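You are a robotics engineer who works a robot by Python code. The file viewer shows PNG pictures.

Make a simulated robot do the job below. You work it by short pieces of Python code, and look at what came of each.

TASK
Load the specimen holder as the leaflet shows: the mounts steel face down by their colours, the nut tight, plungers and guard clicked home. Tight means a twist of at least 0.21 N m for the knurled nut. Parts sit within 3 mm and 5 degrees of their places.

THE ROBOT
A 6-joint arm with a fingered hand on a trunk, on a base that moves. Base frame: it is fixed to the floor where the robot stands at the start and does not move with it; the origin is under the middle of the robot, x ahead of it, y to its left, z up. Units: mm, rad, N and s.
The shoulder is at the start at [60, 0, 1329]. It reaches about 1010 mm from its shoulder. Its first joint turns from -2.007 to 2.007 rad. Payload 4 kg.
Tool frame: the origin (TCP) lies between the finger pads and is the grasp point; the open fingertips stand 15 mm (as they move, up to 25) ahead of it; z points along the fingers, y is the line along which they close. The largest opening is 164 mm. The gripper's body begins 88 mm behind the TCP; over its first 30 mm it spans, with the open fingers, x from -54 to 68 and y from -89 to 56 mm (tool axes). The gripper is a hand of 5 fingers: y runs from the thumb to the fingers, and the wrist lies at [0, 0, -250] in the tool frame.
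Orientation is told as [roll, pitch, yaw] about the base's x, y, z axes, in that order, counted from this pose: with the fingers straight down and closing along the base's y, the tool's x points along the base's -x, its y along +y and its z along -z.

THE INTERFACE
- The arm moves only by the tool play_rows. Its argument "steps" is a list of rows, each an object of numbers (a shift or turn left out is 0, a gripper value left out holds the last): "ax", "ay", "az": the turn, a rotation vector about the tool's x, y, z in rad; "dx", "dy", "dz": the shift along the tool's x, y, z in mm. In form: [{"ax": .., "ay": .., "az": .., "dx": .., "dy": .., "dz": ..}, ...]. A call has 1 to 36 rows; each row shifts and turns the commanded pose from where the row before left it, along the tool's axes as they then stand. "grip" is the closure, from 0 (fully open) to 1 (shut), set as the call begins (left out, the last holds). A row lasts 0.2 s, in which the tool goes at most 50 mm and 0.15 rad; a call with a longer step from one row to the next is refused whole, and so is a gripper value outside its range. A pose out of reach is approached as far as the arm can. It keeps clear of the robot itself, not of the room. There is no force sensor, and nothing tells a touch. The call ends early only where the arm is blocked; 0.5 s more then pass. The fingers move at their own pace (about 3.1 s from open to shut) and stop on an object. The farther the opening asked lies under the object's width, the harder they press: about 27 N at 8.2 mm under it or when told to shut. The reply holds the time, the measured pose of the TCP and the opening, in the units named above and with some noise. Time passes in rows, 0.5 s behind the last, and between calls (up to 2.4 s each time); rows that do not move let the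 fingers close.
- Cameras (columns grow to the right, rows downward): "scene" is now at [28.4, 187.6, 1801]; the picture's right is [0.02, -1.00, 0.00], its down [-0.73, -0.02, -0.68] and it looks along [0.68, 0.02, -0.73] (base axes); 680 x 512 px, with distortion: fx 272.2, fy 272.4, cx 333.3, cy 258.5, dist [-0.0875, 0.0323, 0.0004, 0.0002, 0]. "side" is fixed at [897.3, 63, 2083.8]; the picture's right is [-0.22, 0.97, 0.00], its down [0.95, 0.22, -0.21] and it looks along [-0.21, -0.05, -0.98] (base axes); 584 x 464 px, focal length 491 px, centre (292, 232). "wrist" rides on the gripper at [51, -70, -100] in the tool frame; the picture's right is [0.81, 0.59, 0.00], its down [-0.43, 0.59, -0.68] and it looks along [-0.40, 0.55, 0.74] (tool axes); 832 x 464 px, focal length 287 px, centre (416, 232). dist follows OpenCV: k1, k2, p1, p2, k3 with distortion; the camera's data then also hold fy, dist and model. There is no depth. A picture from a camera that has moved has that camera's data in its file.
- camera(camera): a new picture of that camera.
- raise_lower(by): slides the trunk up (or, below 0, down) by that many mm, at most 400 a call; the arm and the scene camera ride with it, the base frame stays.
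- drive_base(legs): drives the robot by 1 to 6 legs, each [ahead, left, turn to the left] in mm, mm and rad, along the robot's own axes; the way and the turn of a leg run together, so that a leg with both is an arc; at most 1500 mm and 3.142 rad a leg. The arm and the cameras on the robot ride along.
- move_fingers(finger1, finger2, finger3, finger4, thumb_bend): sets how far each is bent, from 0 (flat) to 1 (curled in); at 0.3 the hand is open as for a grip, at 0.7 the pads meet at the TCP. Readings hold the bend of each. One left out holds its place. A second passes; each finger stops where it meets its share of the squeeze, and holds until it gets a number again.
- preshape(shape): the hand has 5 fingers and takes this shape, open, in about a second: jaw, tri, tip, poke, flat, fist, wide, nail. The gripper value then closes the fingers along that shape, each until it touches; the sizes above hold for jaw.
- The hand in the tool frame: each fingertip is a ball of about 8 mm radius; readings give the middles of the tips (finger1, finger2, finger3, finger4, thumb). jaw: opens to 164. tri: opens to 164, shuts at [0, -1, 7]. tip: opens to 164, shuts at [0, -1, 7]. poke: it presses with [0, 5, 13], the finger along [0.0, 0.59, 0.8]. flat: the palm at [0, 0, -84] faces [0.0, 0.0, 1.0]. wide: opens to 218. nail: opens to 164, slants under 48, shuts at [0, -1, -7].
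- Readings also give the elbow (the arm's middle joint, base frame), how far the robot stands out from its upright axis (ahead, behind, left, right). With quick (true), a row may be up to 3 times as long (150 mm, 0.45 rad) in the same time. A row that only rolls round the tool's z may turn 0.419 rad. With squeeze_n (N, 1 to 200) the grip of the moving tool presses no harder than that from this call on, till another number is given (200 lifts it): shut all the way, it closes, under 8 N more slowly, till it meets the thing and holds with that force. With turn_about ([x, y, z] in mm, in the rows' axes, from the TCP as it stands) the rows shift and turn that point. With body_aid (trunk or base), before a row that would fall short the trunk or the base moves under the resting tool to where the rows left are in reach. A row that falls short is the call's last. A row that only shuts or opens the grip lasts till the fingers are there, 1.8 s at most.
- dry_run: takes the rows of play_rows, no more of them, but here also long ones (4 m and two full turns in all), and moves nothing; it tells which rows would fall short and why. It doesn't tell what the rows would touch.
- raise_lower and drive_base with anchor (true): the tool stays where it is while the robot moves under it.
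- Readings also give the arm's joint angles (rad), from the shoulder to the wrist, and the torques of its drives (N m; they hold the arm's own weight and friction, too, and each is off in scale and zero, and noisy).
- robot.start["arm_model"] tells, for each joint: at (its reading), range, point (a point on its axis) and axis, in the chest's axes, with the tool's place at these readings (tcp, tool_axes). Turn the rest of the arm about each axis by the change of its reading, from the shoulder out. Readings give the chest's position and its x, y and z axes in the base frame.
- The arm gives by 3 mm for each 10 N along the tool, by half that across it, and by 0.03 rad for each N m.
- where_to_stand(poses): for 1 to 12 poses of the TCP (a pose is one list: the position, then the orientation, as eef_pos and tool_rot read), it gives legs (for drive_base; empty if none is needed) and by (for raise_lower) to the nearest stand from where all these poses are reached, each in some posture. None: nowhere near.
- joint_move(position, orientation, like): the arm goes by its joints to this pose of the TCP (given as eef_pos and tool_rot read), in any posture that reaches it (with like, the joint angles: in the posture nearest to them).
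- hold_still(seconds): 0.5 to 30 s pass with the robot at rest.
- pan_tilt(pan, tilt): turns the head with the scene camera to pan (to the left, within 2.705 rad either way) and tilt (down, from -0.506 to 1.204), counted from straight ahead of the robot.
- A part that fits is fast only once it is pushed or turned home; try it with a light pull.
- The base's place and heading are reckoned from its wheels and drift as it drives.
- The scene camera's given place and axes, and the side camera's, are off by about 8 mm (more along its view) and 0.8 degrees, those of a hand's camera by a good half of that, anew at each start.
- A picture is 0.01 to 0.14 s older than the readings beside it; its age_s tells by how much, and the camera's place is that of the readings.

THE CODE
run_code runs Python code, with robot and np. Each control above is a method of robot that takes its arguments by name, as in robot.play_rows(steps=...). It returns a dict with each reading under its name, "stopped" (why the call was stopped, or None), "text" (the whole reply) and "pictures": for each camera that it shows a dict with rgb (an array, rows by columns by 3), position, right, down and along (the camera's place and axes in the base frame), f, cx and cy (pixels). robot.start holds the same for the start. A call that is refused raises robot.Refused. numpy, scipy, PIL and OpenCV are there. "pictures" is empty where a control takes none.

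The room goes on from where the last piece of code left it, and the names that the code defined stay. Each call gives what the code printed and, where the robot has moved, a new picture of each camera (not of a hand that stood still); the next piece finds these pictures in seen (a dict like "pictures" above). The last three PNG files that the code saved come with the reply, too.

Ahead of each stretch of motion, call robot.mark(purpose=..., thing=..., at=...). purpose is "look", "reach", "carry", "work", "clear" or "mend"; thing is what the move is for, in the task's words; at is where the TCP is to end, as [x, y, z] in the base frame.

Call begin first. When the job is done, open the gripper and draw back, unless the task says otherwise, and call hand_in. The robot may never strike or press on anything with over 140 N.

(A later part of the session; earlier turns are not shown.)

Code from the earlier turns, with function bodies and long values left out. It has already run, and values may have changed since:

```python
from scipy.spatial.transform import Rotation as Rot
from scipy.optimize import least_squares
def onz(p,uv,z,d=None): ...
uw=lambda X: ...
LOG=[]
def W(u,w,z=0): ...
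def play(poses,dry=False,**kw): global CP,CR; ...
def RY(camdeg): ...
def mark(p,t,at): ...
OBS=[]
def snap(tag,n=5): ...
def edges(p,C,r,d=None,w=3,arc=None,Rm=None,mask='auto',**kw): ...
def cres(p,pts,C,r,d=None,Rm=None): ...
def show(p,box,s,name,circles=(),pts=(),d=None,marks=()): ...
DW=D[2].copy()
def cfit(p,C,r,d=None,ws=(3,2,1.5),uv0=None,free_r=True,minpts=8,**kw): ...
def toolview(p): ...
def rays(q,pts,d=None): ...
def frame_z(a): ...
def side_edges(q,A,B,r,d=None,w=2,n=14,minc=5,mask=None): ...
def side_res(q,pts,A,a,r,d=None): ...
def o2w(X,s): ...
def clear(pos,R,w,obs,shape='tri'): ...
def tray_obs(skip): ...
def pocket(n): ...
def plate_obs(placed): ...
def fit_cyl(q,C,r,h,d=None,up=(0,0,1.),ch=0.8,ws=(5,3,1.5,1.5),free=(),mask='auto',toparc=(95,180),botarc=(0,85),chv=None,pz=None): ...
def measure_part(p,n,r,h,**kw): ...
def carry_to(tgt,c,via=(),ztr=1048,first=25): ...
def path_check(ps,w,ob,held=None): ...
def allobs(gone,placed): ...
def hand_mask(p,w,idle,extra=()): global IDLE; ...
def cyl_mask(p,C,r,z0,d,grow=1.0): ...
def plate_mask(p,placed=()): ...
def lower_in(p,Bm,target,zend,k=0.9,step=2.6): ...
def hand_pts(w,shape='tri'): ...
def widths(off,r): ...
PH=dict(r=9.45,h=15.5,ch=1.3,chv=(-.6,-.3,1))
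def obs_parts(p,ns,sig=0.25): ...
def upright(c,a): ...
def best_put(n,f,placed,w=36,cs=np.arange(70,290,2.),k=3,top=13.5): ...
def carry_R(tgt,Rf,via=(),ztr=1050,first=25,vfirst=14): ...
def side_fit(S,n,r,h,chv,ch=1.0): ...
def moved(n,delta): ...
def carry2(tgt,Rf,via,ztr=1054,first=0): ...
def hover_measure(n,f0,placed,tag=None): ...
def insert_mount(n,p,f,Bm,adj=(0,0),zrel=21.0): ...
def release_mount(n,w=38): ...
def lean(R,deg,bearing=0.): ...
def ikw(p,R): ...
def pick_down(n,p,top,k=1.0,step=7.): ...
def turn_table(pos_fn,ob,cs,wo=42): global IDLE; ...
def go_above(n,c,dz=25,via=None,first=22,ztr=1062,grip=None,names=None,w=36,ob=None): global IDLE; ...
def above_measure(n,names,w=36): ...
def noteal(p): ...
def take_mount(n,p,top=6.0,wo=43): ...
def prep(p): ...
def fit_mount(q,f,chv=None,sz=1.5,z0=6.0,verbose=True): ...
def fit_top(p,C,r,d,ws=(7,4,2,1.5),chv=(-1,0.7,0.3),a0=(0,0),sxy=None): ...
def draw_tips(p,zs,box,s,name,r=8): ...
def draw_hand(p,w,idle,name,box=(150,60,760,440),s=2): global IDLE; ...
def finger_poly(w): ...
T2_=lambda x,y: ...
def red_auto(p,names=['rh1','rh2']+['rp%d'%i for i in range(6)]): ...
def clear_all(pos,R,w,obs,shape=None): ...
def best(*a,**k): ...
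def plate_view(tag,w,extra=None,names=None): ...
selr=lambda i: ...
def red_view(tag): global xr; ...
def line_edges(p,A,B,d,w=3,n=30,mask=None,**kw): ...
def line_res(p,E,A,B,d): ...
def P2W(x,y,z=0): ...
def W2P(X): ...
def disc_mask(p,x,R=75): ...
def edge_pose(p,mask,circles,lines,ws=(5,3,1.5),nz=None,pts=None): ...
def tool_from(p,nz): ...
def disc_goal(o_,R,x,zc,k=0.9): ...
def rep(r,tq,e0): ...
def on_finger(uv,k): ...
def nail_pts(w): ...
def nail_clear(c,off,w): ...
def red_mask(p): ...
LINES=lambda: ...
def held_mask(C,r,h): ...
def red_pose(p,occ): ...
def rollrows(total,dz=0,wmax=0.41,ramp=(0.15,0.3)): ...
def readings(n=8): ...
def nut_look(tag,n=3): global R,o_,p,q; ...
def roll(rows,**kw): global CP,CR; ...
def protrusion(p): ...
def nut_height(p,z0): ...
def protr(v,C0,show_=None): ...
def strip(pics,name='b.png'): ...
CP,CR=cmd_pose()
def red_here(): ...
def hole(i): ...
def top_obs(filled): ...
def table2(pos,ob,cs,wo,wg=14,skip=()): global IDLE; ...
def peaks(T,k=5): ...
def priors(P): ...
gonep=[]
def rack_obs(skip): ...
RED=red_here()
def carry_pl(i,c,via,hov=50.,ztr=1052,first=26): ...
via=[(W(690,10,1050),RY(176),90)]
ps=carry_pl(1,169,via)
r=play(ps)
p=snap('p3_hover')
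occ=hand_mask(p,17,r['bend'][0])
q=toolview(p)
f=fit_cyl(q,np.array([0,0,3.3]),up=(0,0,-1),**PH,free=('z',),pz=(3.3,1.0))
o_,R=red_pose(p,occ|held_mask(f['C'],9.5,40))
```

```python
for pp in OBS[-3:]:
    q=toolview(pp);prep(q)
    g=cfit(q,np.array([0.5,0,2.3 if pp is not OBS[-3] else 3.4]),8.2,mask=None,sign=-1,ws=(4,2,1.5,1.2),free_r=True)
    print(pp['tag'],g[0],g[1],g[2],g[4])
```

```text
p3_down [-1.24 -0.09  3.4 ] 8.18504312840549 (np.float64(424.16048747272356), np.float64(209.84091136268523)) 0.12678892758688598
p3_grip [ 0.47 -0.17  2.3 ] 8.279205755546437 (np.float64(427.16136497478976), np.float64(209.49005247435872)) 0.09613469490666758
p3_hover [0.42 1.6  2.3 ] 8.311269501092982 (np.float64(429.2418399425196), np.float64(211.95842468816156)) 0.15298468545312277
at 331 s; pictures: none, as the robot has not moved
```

```python
PD=dict(rt=8.25,rh=9.3,z1=2.4,z2=15.4,rs=4.8,L=37.5)
def fit_plunger(p,T0=(0.3,1.0,2.3),zs=0.8,free=(),name='a.png',a0=(0,0),tip=True,ws=(3,2,1.5,1.2)):
    q=toolview(p);prep(q);mk=q['teal'].copy()
    keys=list(free);x=np.r_[T0,a0,[PD[k] for k in keys]].astype(float)
    g=cfit(q,np.array(T0,float),PD['rt'],mask=None,sign=-1,ws=(4,2,1.5,1.2),free_r=False)
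    if g: x[:2]=g[0][:2]
    def geo(x):
        D={**PD,**dict(zip(keys,x[5:]))};a=np.r_[x[3:5],1.];a/=np.linalg.norm(a);T=x[:3]
        return D,a,frame_z(a),T,T+a*D['z1'],T+a*D['z2'],T+a*(D['z2']+9),T+a*D['L']
    for w in ws:
        D,a,Rm,T,A,B,S0,S1=geo(x)
        E=[edges(q,T,D['rt'],w=w,Rm=Rm,mask=None,sign=-1,minc=15),
           side_edges(q,A,B,D['rh'],w=w,n=14,mask=mk),
           edges(q,B,D['rh'],w=w,arc=(0,85),Rm=Rm,mask=mk,minc=5),
           side_edges(q,S0,S1,D['rs'],w=w,n=14,mask=mk),
           edges(q,S1,D['rs'],w=w,arc=(0,85),Rm=Rm,mask=mk,minc=5) if tip else np.zeros((0,2))]
        def res(x):
            D,a,Rm,T,A,B,S0,S1=geo(x)
            return np.r_[cres(q,E[0],T,D['rt'],DW,Rm),side_res(q,E[1],A,a,D['rh']),cres(q,E[2],B,D['rh'],DW,Rm),side_res(q,E[3],S0,a,D['rs']),cres(q,E[4],S1,D['rs'],DW,Rm),(x[2]-T0[2])/zs*0.5,x[3:5]/0.08*0.5]
        s=least_squares(res,x,loss='cauchy',f_scale=max(0.4,w/5),x_scale=np.r_[1,1,1,.02,.02,np.ones(len(keys))]);x=s.x
    D,a,Rm,T,A,B,S0,S1=geo(x)
    print('top',T,'tip',S1,'tilt deg',np.degrees(a[:2]).round(1),{k:round(D[k],2) for k in keys},[len(e) for e in E],'e',np.median(np.abs(s.fun)).round(2))
    show(q,(395,140,465,235),10,name,[(T,D['rt'],Rm),(B,D['rh'],Rm),(S1,D['rs'],Rm)],pts=[e for e in E if len(e)])
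    return T,S1,a
p=OBS[-1]
fit_plunger(p,name='a.png')
fit_plunger(p,free=('rh','z2','rs','L'),name='b.png')
fit_plunger(OBS[-3],T0=(-1.2,0,3.4),free=('rh','z2'),name='c.png',tip=False)
```

```text
top [0.74 1.13 1.58] tip [-0.31  0.76 39.07] tilt deg [-1.6 -0.6] {} [71, 21, 19, 13, 11] e 0.15
top [0.54 1.49 2.1 ] tip [-1.01  1.29 39.81] tilt deg [-2.4 -0.3] {'rh': np.float64(9.49), 'z2': np.float64(15.31), 'rs': np.float64(5.19), 'L': np.float64(37.74)} [71, 23, 18, 13, 10] e 0.13
top [-1.79  0.72  4.65] tip [-1.86  1.27 42.14] tilt deg [-0.1  0.8] {'rh': np.float64(9.48), 'z2': np.float64(15.67)} [70, 28, 34, 2, 0] e 0.11
at 331 s; pictures: a.png, b.png, c.png
```

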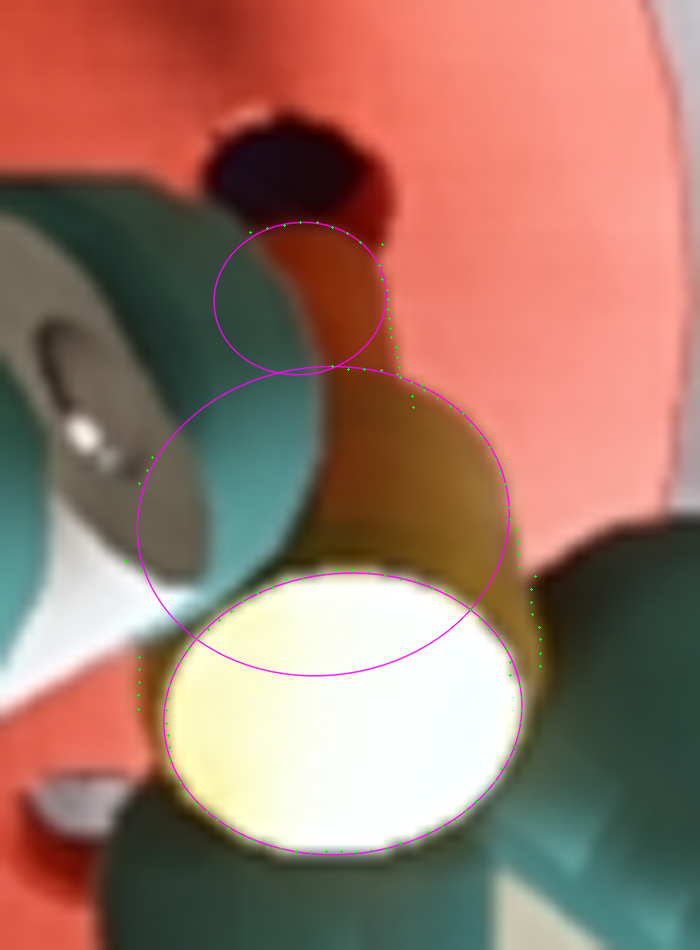

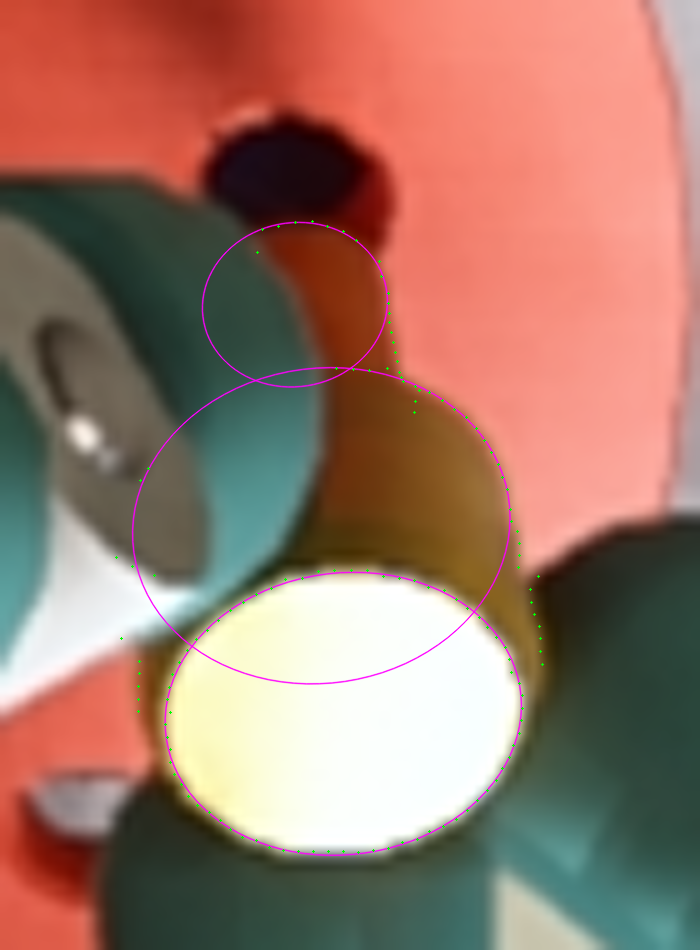

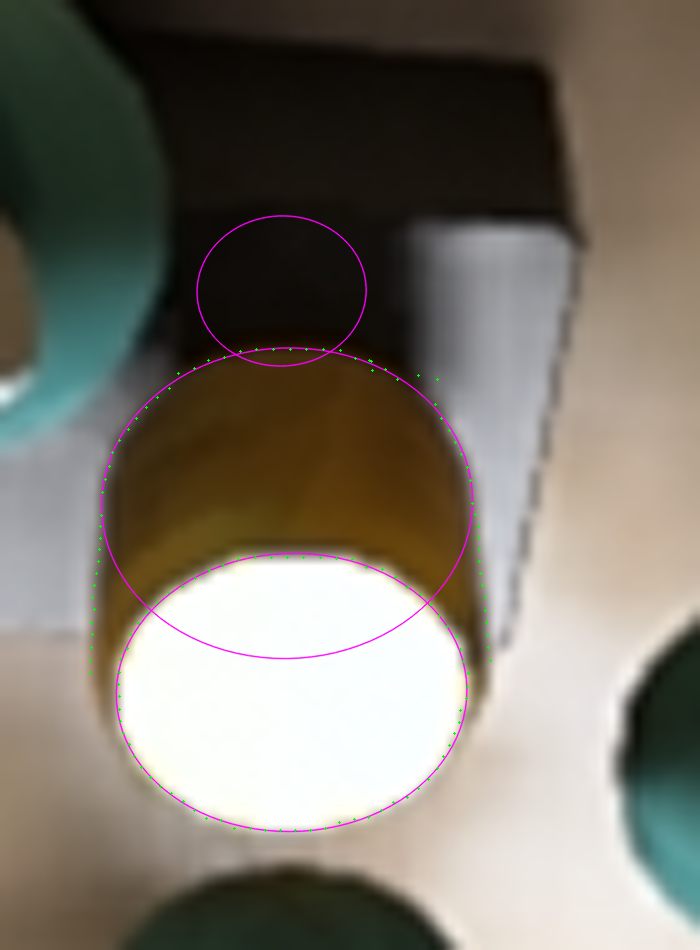

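```python
PD.update(rh=9.48,z2=15.5,rs=5.0,L=37.7)
p=OBS[-1];T,S1,a=fit_plunger(p,T0=(0.3,1.0,2.1),name='a.png')
q=toolview(p);print('hole direct',onz(q,(424.8,159.3),47.66,DW))
def align(p,i,S1,a,c,o_,R):
    "commanded pose with the plunger upright and its tip at the mouth of hole i"
    Rn=upright(c,-a);Rn=(R@p['CR'].T).T@Rn if False else Rn
    dR=R@p['CR'].T          # true = dR cmd
    Rc=Rot.from_rotvec(-Rot.from_matrix(dR).as_rotvec()*[1,1,0]).as_matrix()@Rn
    return hole(i)-(dR@Rc)@S1-(o_-p['CP']),Rc
M,Rc=align(p,1,S1,a,169,o_,R);print(M-CP,Rot.from_matrix(CR.T@Rc).as_rotvec())
tq=np.array(LOG[-1]['joint torques']);e0=np.array(LOG[-1]['eef_pos'])-CP
ps=[(M+[0,0,dz],Rc) for dz in (6.5,3,0,-3,-7,-11)]
r=play(ps);rep(r,tq,e0)
p=snap('p3_in');occ=hand_mask(p,17,r['bend'][0]);p['occ']=occ
T2,S2,a2=fit_plunger(p,T0=T,name='b.png',tip=False)
o_,R=red_pose(p,occ|held_mask(T,9.5,40));print('true-cmd',o_-CP,'hole in tool',R.T@(hole(1)-o_))
```

```text
top [0.49 1.53 2.15] tip [-0.85  1.3  39.83] tilt deg [-2.  -0.4] {} [71, 21, 18, 13, 11] e 0.14
hole direct [ 0.84 -0.74 47.66]
[-0.92 -2.07 -7.83] [-0.01  0.03 -0.  ]
t 332.8 cmd [674.7   37.   995.04] err [ 0.5   0.   -0.74] rot err mrad [-3.9  -0.88  2.2 ] w 15.2
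torque [ 0.42  0.65  0.23  1.08 -0.16  0.2  -0.01] err change [-0.98  0.27  2.33]
p3_in 128 cam in cmd [ 49.32 -69.04 -99.41] rot [ 2.47 -7.7  -3.72]
top [0.78 1.47 2.12] tip [-1.41  2.07 39.75] tilt deg [-3.3  0.9] {} [67, 19, 20, 8, 0] e 0.15
dots 1 holes [2, 3] edges [11, 52, 23, 0] res [[0.0, -0.2], [0.4, 0.9], [-2.2, 0.3]]
true-cmd [ 0.18 -0.13 -0.68] hole in tool [-0.13  1.92 30.52]
at 333 s; pictures: scene, wrist, side, a.png, b.png
```

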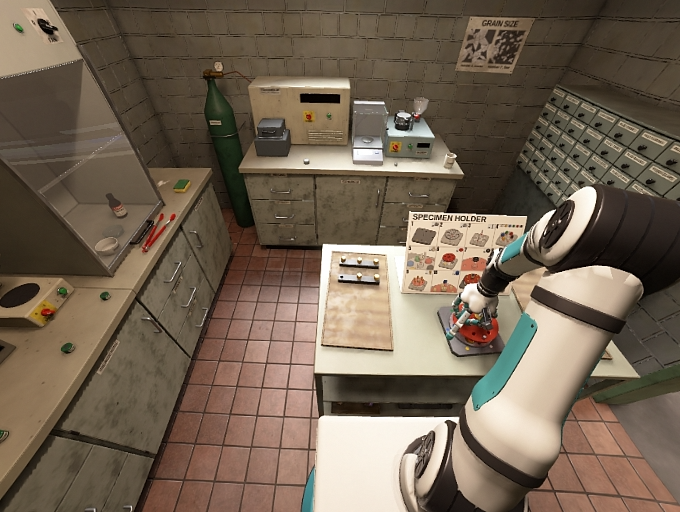

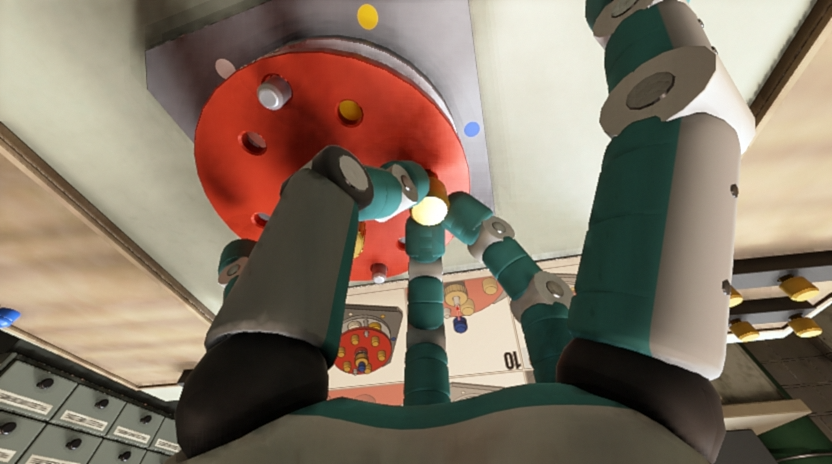

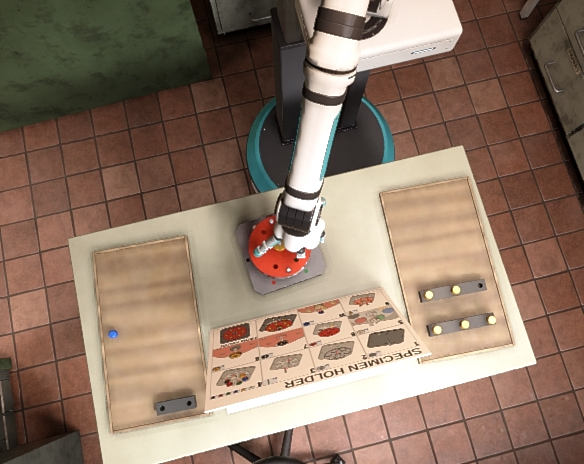

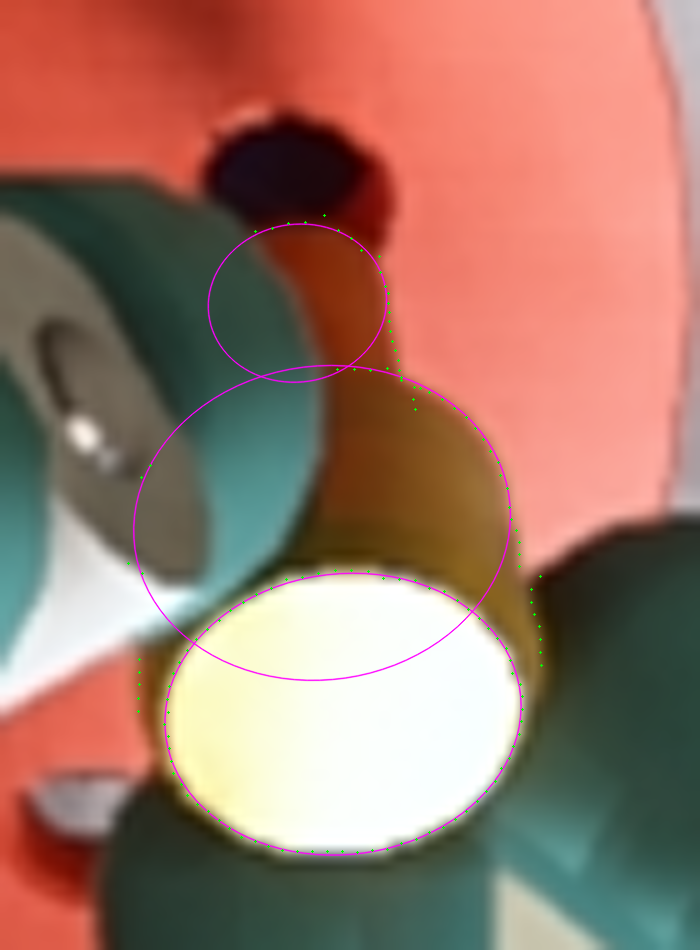

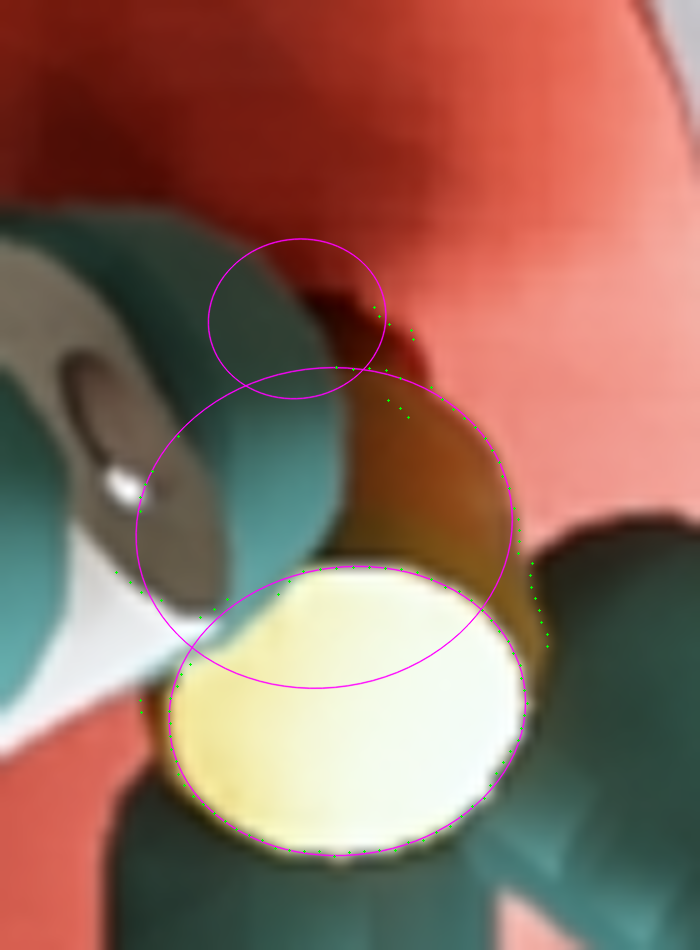

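```python
mark('work','plunger',hole(1)+[0,0,18])
def pstate(tag,i,T0,name='b.png'):
    r=LOG[-1];p=snap(tag);occ=hand_mask(p,17,r['bend'][0]);p['occ']=occ
    T,S,a=fit_plunger(p,T0=T0,name=name,tip=False)
    o_,R=red_pose(p,occ|held_mask(T,9.5,40));H=R.T@(hole(i)-o_);print('true-cmd',o_-CP,'hole in tool',H,'top above disc',(o_+R@T)[2]-RED[2],'tips',r['fingertips'][1:3],r['fingertips'][4])
    return p,T,o_,R
r=play([(CP+[0,0,-3.5],CR),(CP+[0,0,-7],CR)]);rep(r,tq,e0)
p,T,o_,R=pstate('p3_in2',1,T)
```

```text
t 333.7 cmd [674.7   37.   988.04] err [ 1.9  -0.6  -1.34] rot err mrad [-3.9  -0.88  2.2 ] w 14.7
torque [ 0.32  0.31  0.61  1.2  -0.13  0.2   0.05] err change [ 0.42 -0.33  1.73]
p3_in2 129 cam in cmd [ 50.07 -69.88 -99.59] rot [ 2.2  -6.43 -4.13]
top [0.87 1.31 2.06] tip [-1.17  2.43 39.69] tilt deg [-3.1  1.7] {} [66, 21, 18, 0, 0] e 0.15
dots 2 holes [2, 3] edges [11, 50, 21, 0] res [[-0.2, -0.0], [0.2, -0.1], [-0.4, 0.8], [-0.1, 1.0]]
true-cmd [ 0.44  0.38 -1.07] hole in tool [-0.    1.47 23.12] top above disc 21.073985082499576 tips [[10.5, 10.9, 5.8], [-7.0, 10.2, 4.8]] [0.0, -12.2, 5.6]
at 334 s; pictures: scene, wrist, side, b.png
```

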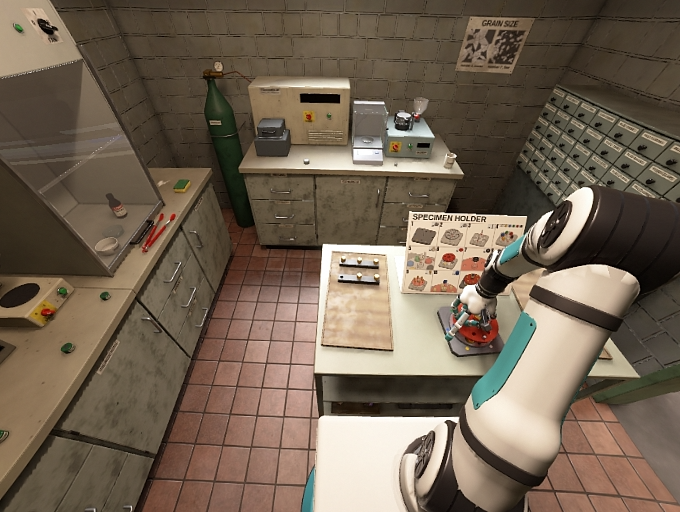

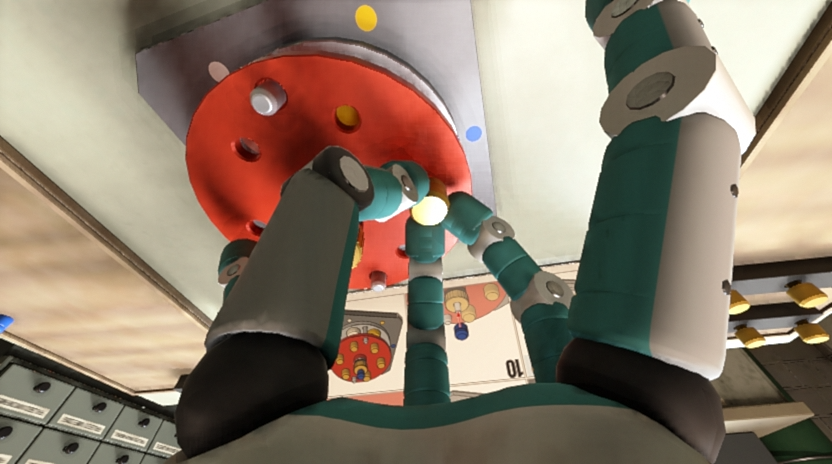

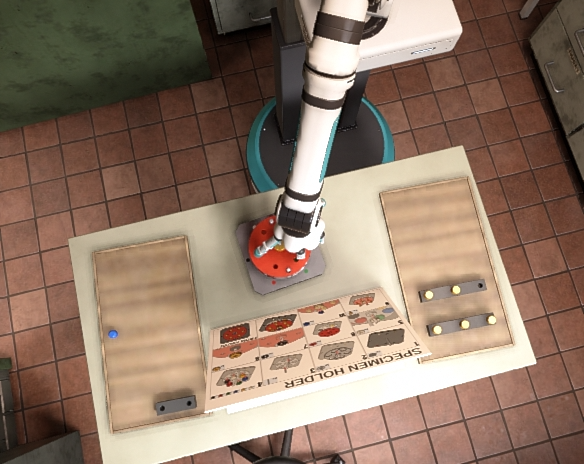

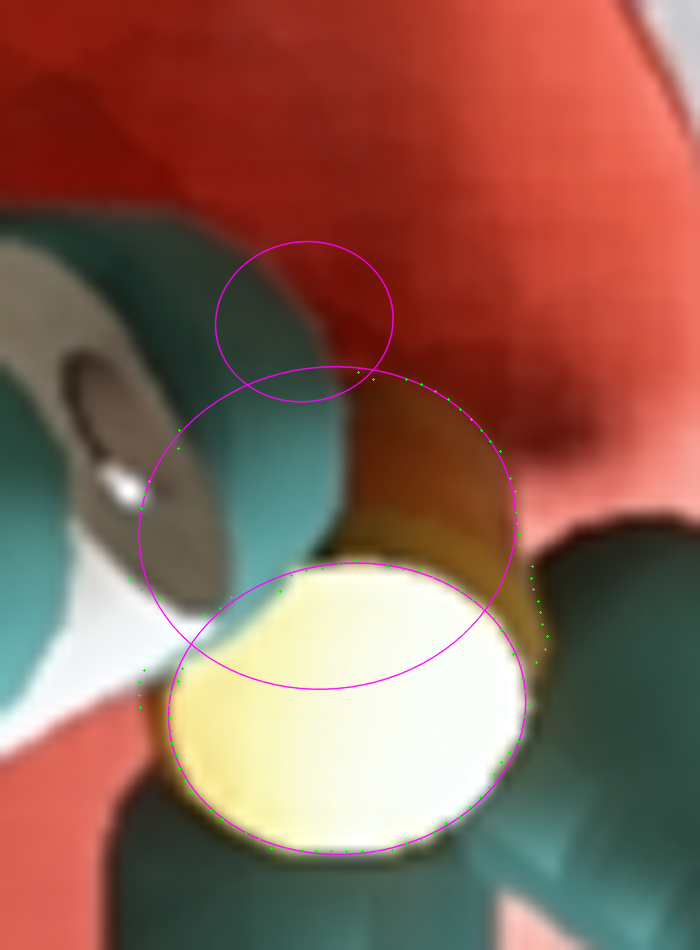

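```python
r=play([(CP+[0,0,-2.5],CR),(CP+[0,0,-5],CR)]);rep(r,tq,e0)
p,T,o_,R=pstate('p3_in3',1,T)
```

```text
t 334.6 cmd [674.7   37.   983.04] err [ 0.4  -0.6   1.26] rot err mrad [-3.9  -0.88  2.2 ] w 14.3
torque [-0.06  0.9   1.01  0.25 -0.07  0.19  0.05] err change [-1.08 -0.33  4.33]
p3_in3 130 cam in cmd [  50.78  -68.85 -101.26] rot [ 3.16 -6.9  -4.07]
top [0.81 1.35 1.94] tip [-0.63  2.19 39.6 ] tilt deg [-2.2  1.3] {} [67, 19, 13, 0, 0] e 0.17
dots 2 holes [2] edges [10, 51, 25, 0] res [[-0.2, -0.0], [0.2, -0.1], [-0.7, 0.8]]
true-cmd [ 0.64  0.41 -0.14] hole in tool [ 0.27  1.35 19.05] top above disc 17.120692772430743 tips [[8.0, 12.0, 5.9], [-7.0, 10.2, 4.8]] [0.0, -12.2, 5.6]
at 335 s; pictures: scene, wrist, side, b.png
```

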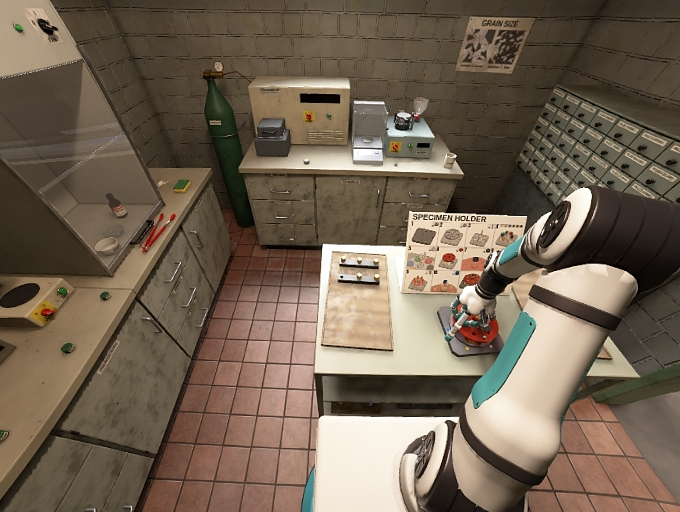

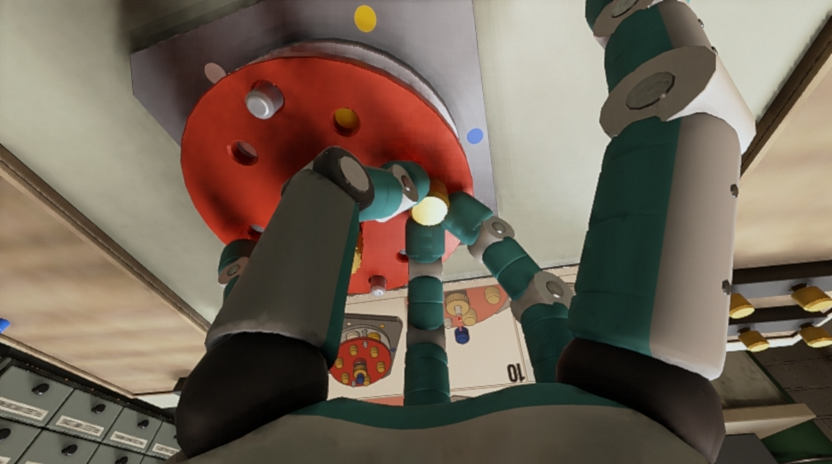

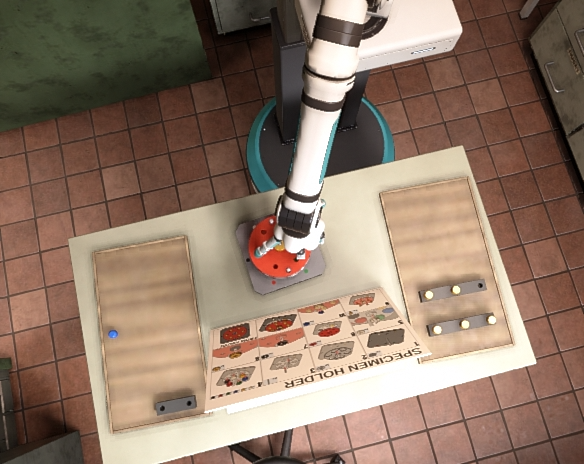

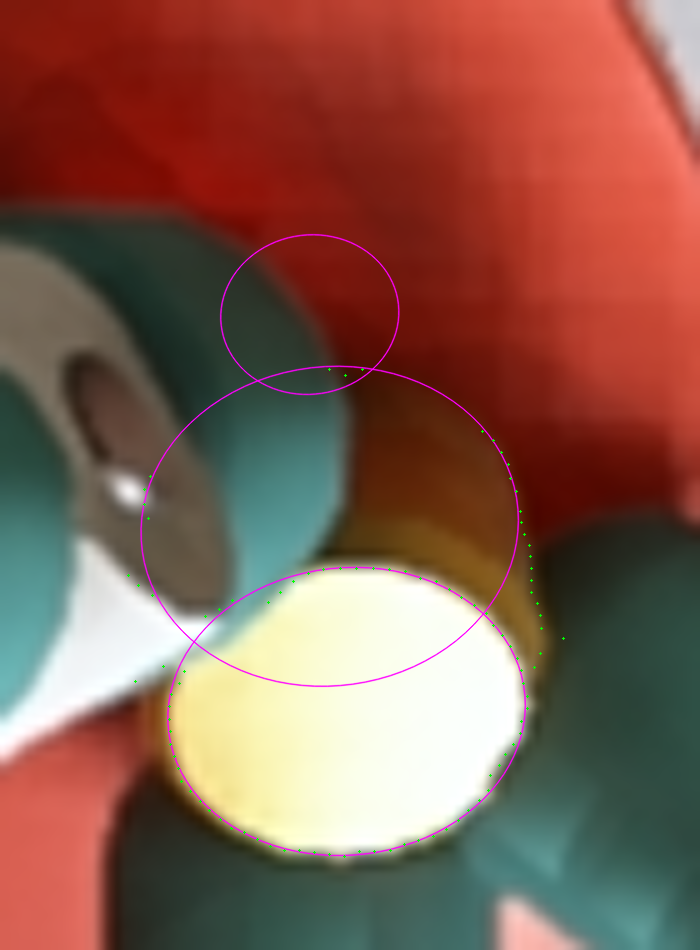

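```python
r=play([(CP+[0,0,-1.5],CR),(CP+[0,0,-3],CR)]);rep(r,tq,e0)
p,T,o_,R=pstate('p3_in4',1,T)
```

```text
t 335.5 cmd [674.7   37.   980.04] err [2.   1.1  0.16] rot err mrad [-3.9  -0.88  2.2 ] w 14.2
torque [0.36 0.87 0.69 1.25 0.01 0.21 0.05] err change [0.52 1.37 3.23]
p3_in4 131 cam in cmd [ 49.99 -68.67 -99.68] rot [ 3.84 -4.63 -1.69]
top [0.67 1.39 1.97] tip [-0.5   2.44 39.63] tilt deg [-1.8  1.6] {} [66, 19, 15, 0, 0] e 0.16
dots 2 holes [2] edges [10, 49, 22, 0] res [[-0.2, -0.1], [0.1, -0.1], [-0.5, 1.0]]
true-cmd [ 0.76  0.36 -0.45] hole in tool [ 0.47  1.36 15.75] top above disc 13.782068325046225 tips [[8.0, 12.0, 5.9], [-7.0, 10.2, 4.8]] [0.0, -12.2, 5.6]
at 335 s; pictures: scene, wrist, side, b.png
```

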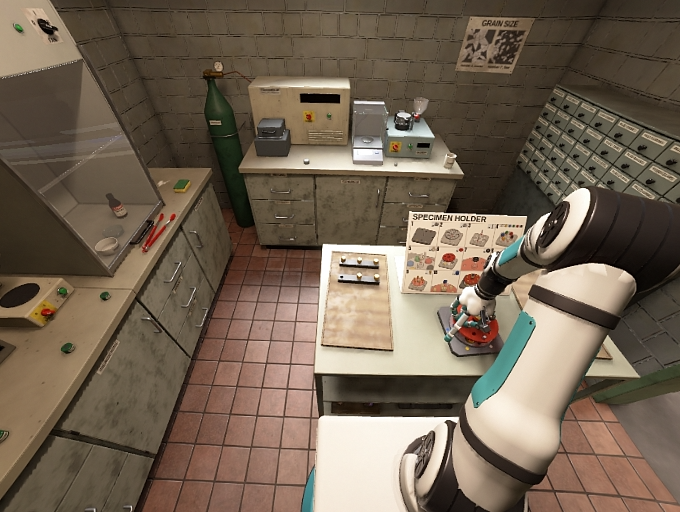

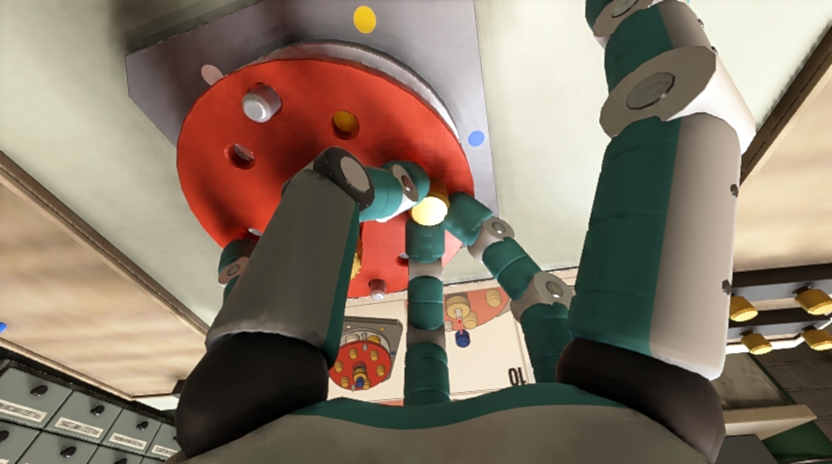

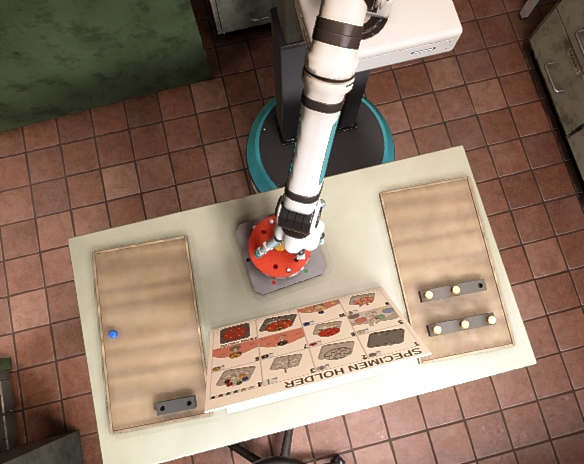

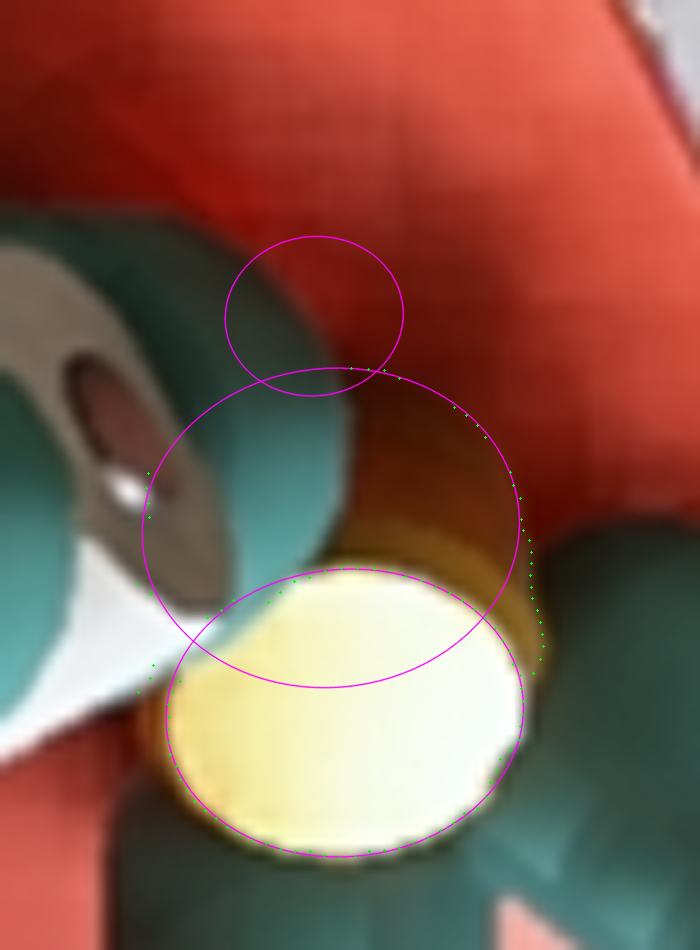

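```python
r=play([(CP+[0,0,-1.5],CR),(CP+[0,0,-3],CR)]);rep(r,tq,e0)
p,T,o_,R=pstate('p3_in5',1,T)
show(p,(150,20,520,320),3,'a.png',[(hole(i),6.3) for i in range(6)]+[(RED[:3],73)],d=DW+p['nz'])
```

```text
t 336.4 cmd [674.7   37.   977.04] err [-0.    0.4   2.36] rot err mrad [-4.51 -1.67  4.2 ] w 15.2
torque [ 0.54  3.36  0.89  3.64 -0.11  0.56 -0.02] err change [-1.48  0.67  5.43]
p3_in5 132 cam in cmd [  49.43  -68.51 -102.8 ] rot [ 1.35 -9.45 -3.12]
top [0.36 1.9  1.52] tip [-0.4   2.36 39.21] tilt deg [-1.1  0.7] {} [64, 15, 18, 2, 0] e 0.15
dots 2 holes [2] edges [10, 49, 23, 0] res [[-0.2, -0.1], [0.1, -0.1], [-0.2, 1.0]]
true-cmd [0.72 0.66 1.85] hole in tool [ 0.33  1.13 15.04] top above disc 13.515612691043884 tips [[8.1, 11.6, 6.0], [-7.0, 10.2, 4.8]] [0.7, -11.1, 5.4]
at 336 s; pictures: scene, wrist, side, b.png, a.png
```

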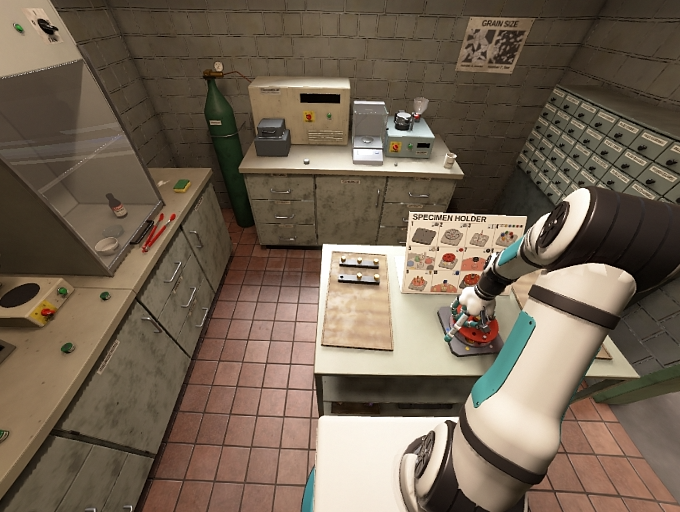

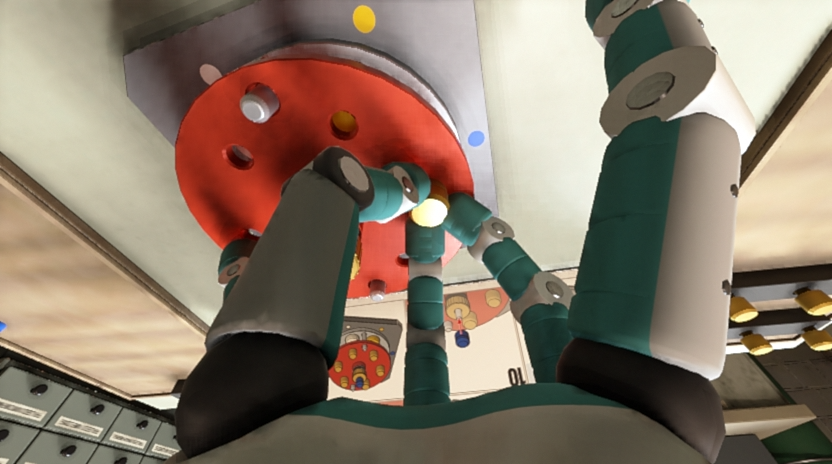

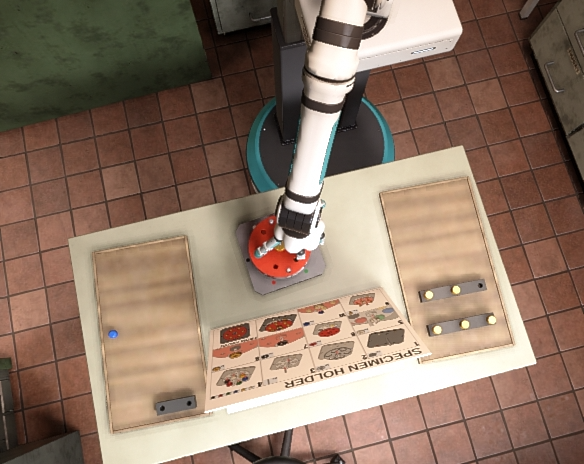

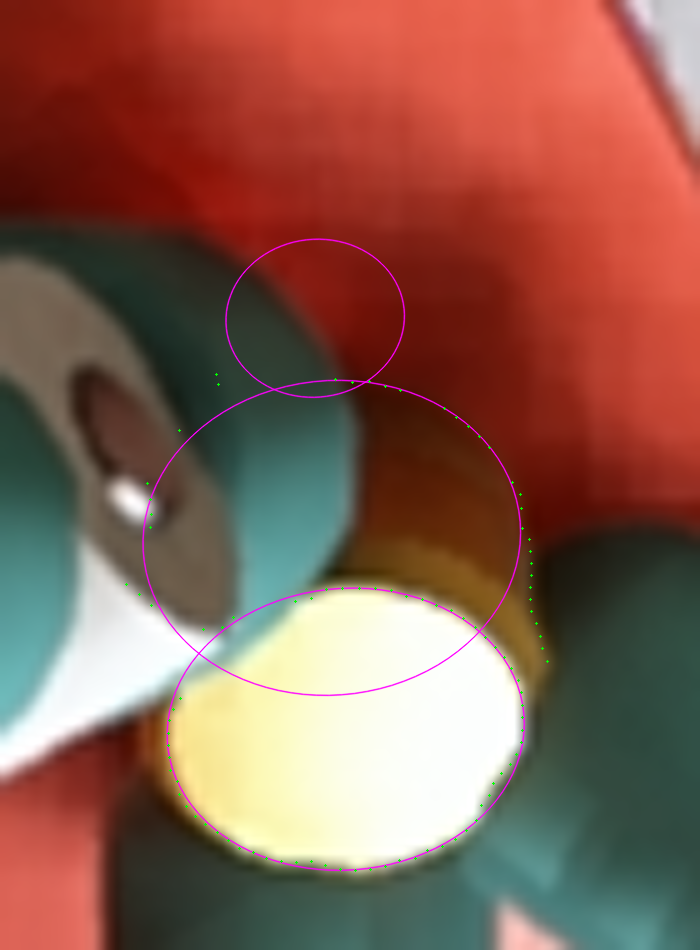

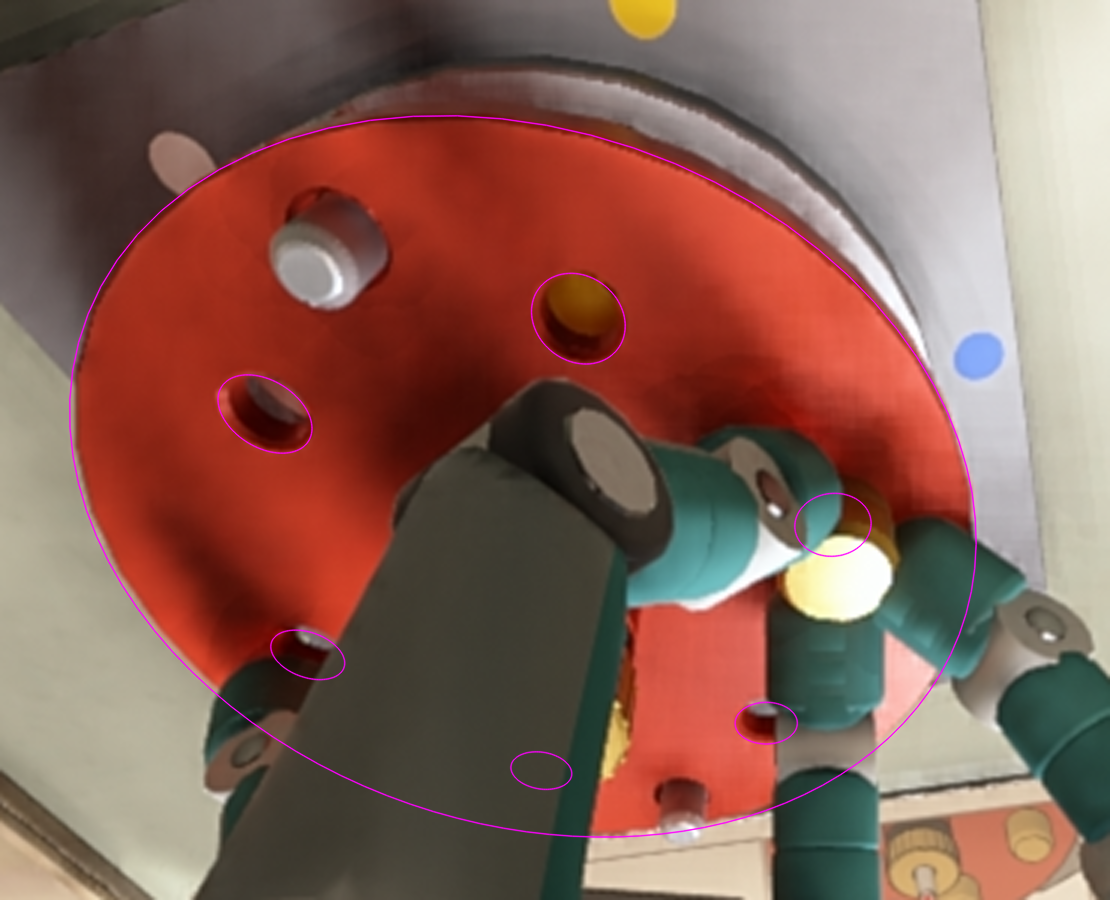

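```python
r=play([(CP+[0,0,-1.5],CR),(CP+[0,0,-3],CR)]);rep(r,tq,e0)
p,T,o_,R=pstate('p3_in6',1,T)
def top_on_axis(p,i,T0):
    "height over the disc at which the ray through the top face's middle passes the hole's axis"
    q=toolview(p);g=cfit(q,np.array(T0,float),PD['rt'],mask=q.get('teal',None),sign=-1,ws=(3,2,1.5,1.2),free_r=False)
    c,V=rays(p,np.array([g[2]]),DW+p['nz']);v=V[0];H=hole(i);t=(H[:2]-c[:2])@v[:2]/(v[:2]@v[:2]);X=c+t*v
    return round(X[2]-H[2],2),np.round((X-H)[:2],2)
for pp in OBS[-7:]: print(pp['tag'],top_on_axis(pp,1,T),round(pp['CP'][2],1),round(tool_from(pp,pp['nz'])[0][2],2))
```

```text
t 337.3 cmd [674.7   37.   974.04] err [0.2  0.7  5.16] rot err mrad [-5.3  -1.06  4.23] w 15.2
torque [-0.98  5.88  0.47  3.68  0.25  0.18  0.02] err change [-1.28  0.97  8.23]
p3_in6 133 cam in cmd [  49.55  -68.12 -105.6 ] rot [ 1.68 -9.85 -2.91]
top [0.37 1.73 1.41] tip [-0.38  1.96 39.1 ] tilt deg [-1.1  0.3] {} [66, 18, 17, 2, 0] e 0.19
dots 1 holes [2, 3] edges [10, 50, 20, 0] res [[-0.1, -0.1], [-0.2, 0.7], [-0.2, 0.4]]
true-cmd [0.99 0.84 4.68] hole in tool [ 0.43  0.82 14.87] top above disc 13.467867334886932 tips [[7.9, 11.4, 5.2], [-7.0, 10.2, 4.8]] [0.7, -11.1, 5.4]
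p3_hover (np.float64(47.46), array([-0.53,  1.42])) 1013.9 1011.52
p3_in (np.float64(27.63), array([ 0.12, -0.3 ])) 995.0 994.36
p3_in2 (np.float64(20.6), array([-0.02,  0.06])) 988.0 986.97
p3_in3 (np.float64(16.97), array([ 0.  , -0.01])) 983.0 982.9
p3_in4 (np.float64(13.92), array([ 0.07, -0.17])) 980.0 979.59
p3_in5 (np.float64(14.42), array([-0.02,  0.05])) 977.0 978.88
p3_in6 (np.float64(14.57), array([-0.02,  0.05])) 974.0 978.72
at 337 s; pictures: scene, wrist, side, b.png
```

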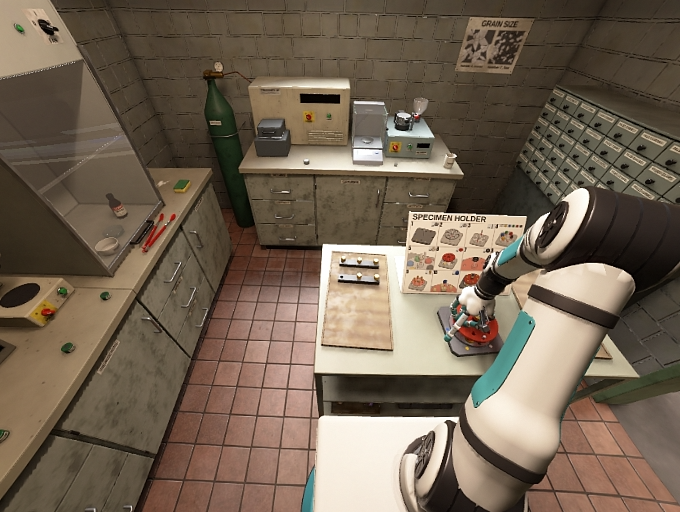

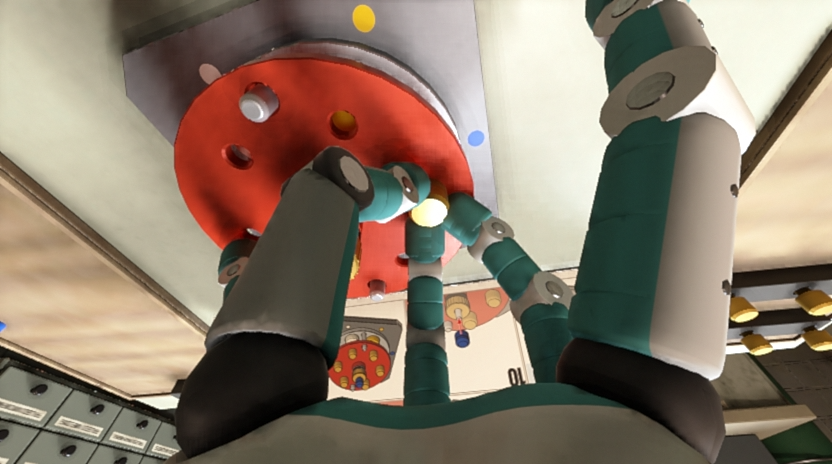

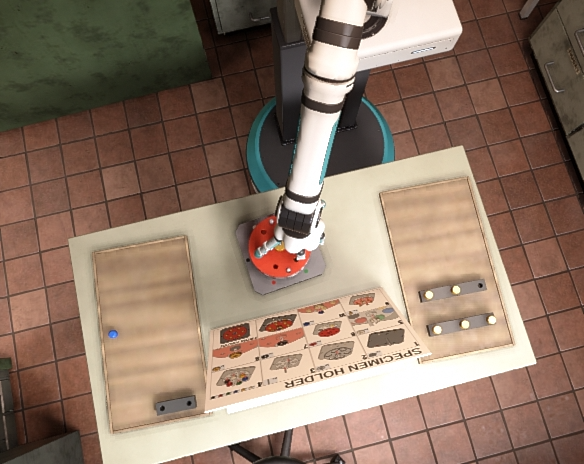

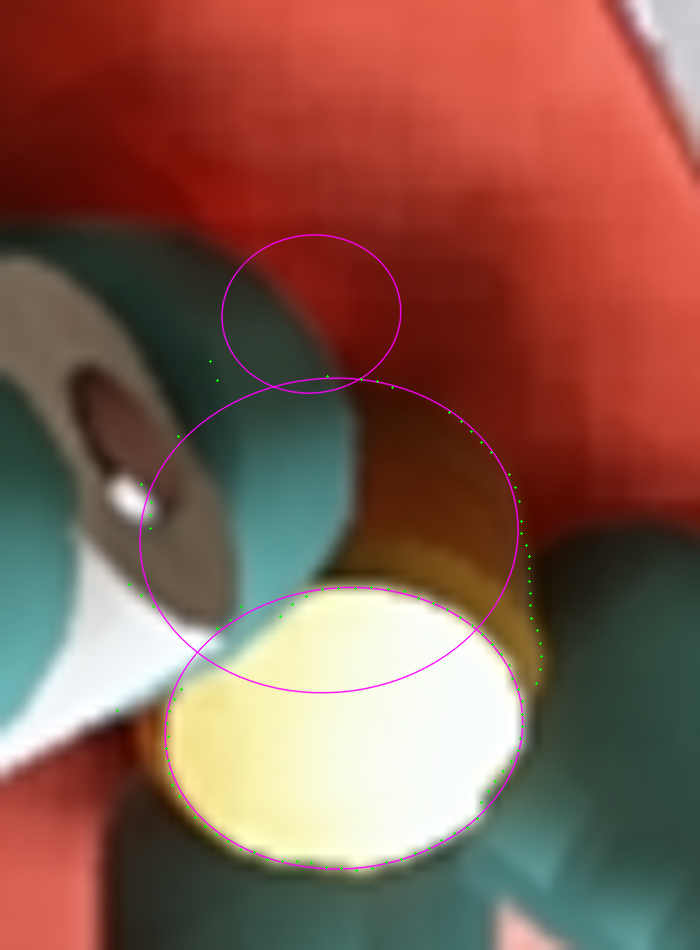

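```python
r=play([(CP+[0,0,4],CR),(CP+[0,0,7],CR),(CP+[0,0,9],CR)]);rep(r,tq,e0)
p,T,o_,R=pstate('p3_pull',1,T);print(top_on_axis(p,1,T),o_)
```

```text
t 338.4 cmd [674.7   37.   983.04] err [-0.    1.5  -2.64] rot err mrad [-5.47  0.35  3.26] w 15.1
torque [-0.22 -2.43  0.53  0.82  0.31  0.98 -0.08] err change [-1.48  1.77  0.43]
p3_pull 134 cam in cmd [ 49.25 -68.92 -97.71] rot [ 3.72 -6.35 -2.17]
top [0.25 1.69 1.81] tip [-0.62  1.94 39.5 ] tilt deg [-1.3  0.4] {} [62, 18, 18, 1, 0] e 0.18
dots 2 holes [2, 3] edges [11, 49, 24, 0] res [[-0.2, -0.1], [0.1, -0.1], [0.2, 1.1], [-0.2, 0.5]]
true-cmd [ 0.5   0.77 -3.46] hole in tool [ 0.02  1.22 15.72] top above disc 13.910481536914972 tips [[7.6, 12.0, 4.9], [-7.0, 10.2, 4.8]] [0.7, -11.1, 5.4]
(np.float64(14.41), array([-0.02,  0.05])) [675.2   37.77 979.57]
at 338 s; pictures: scene, wrist, side, b.png
```

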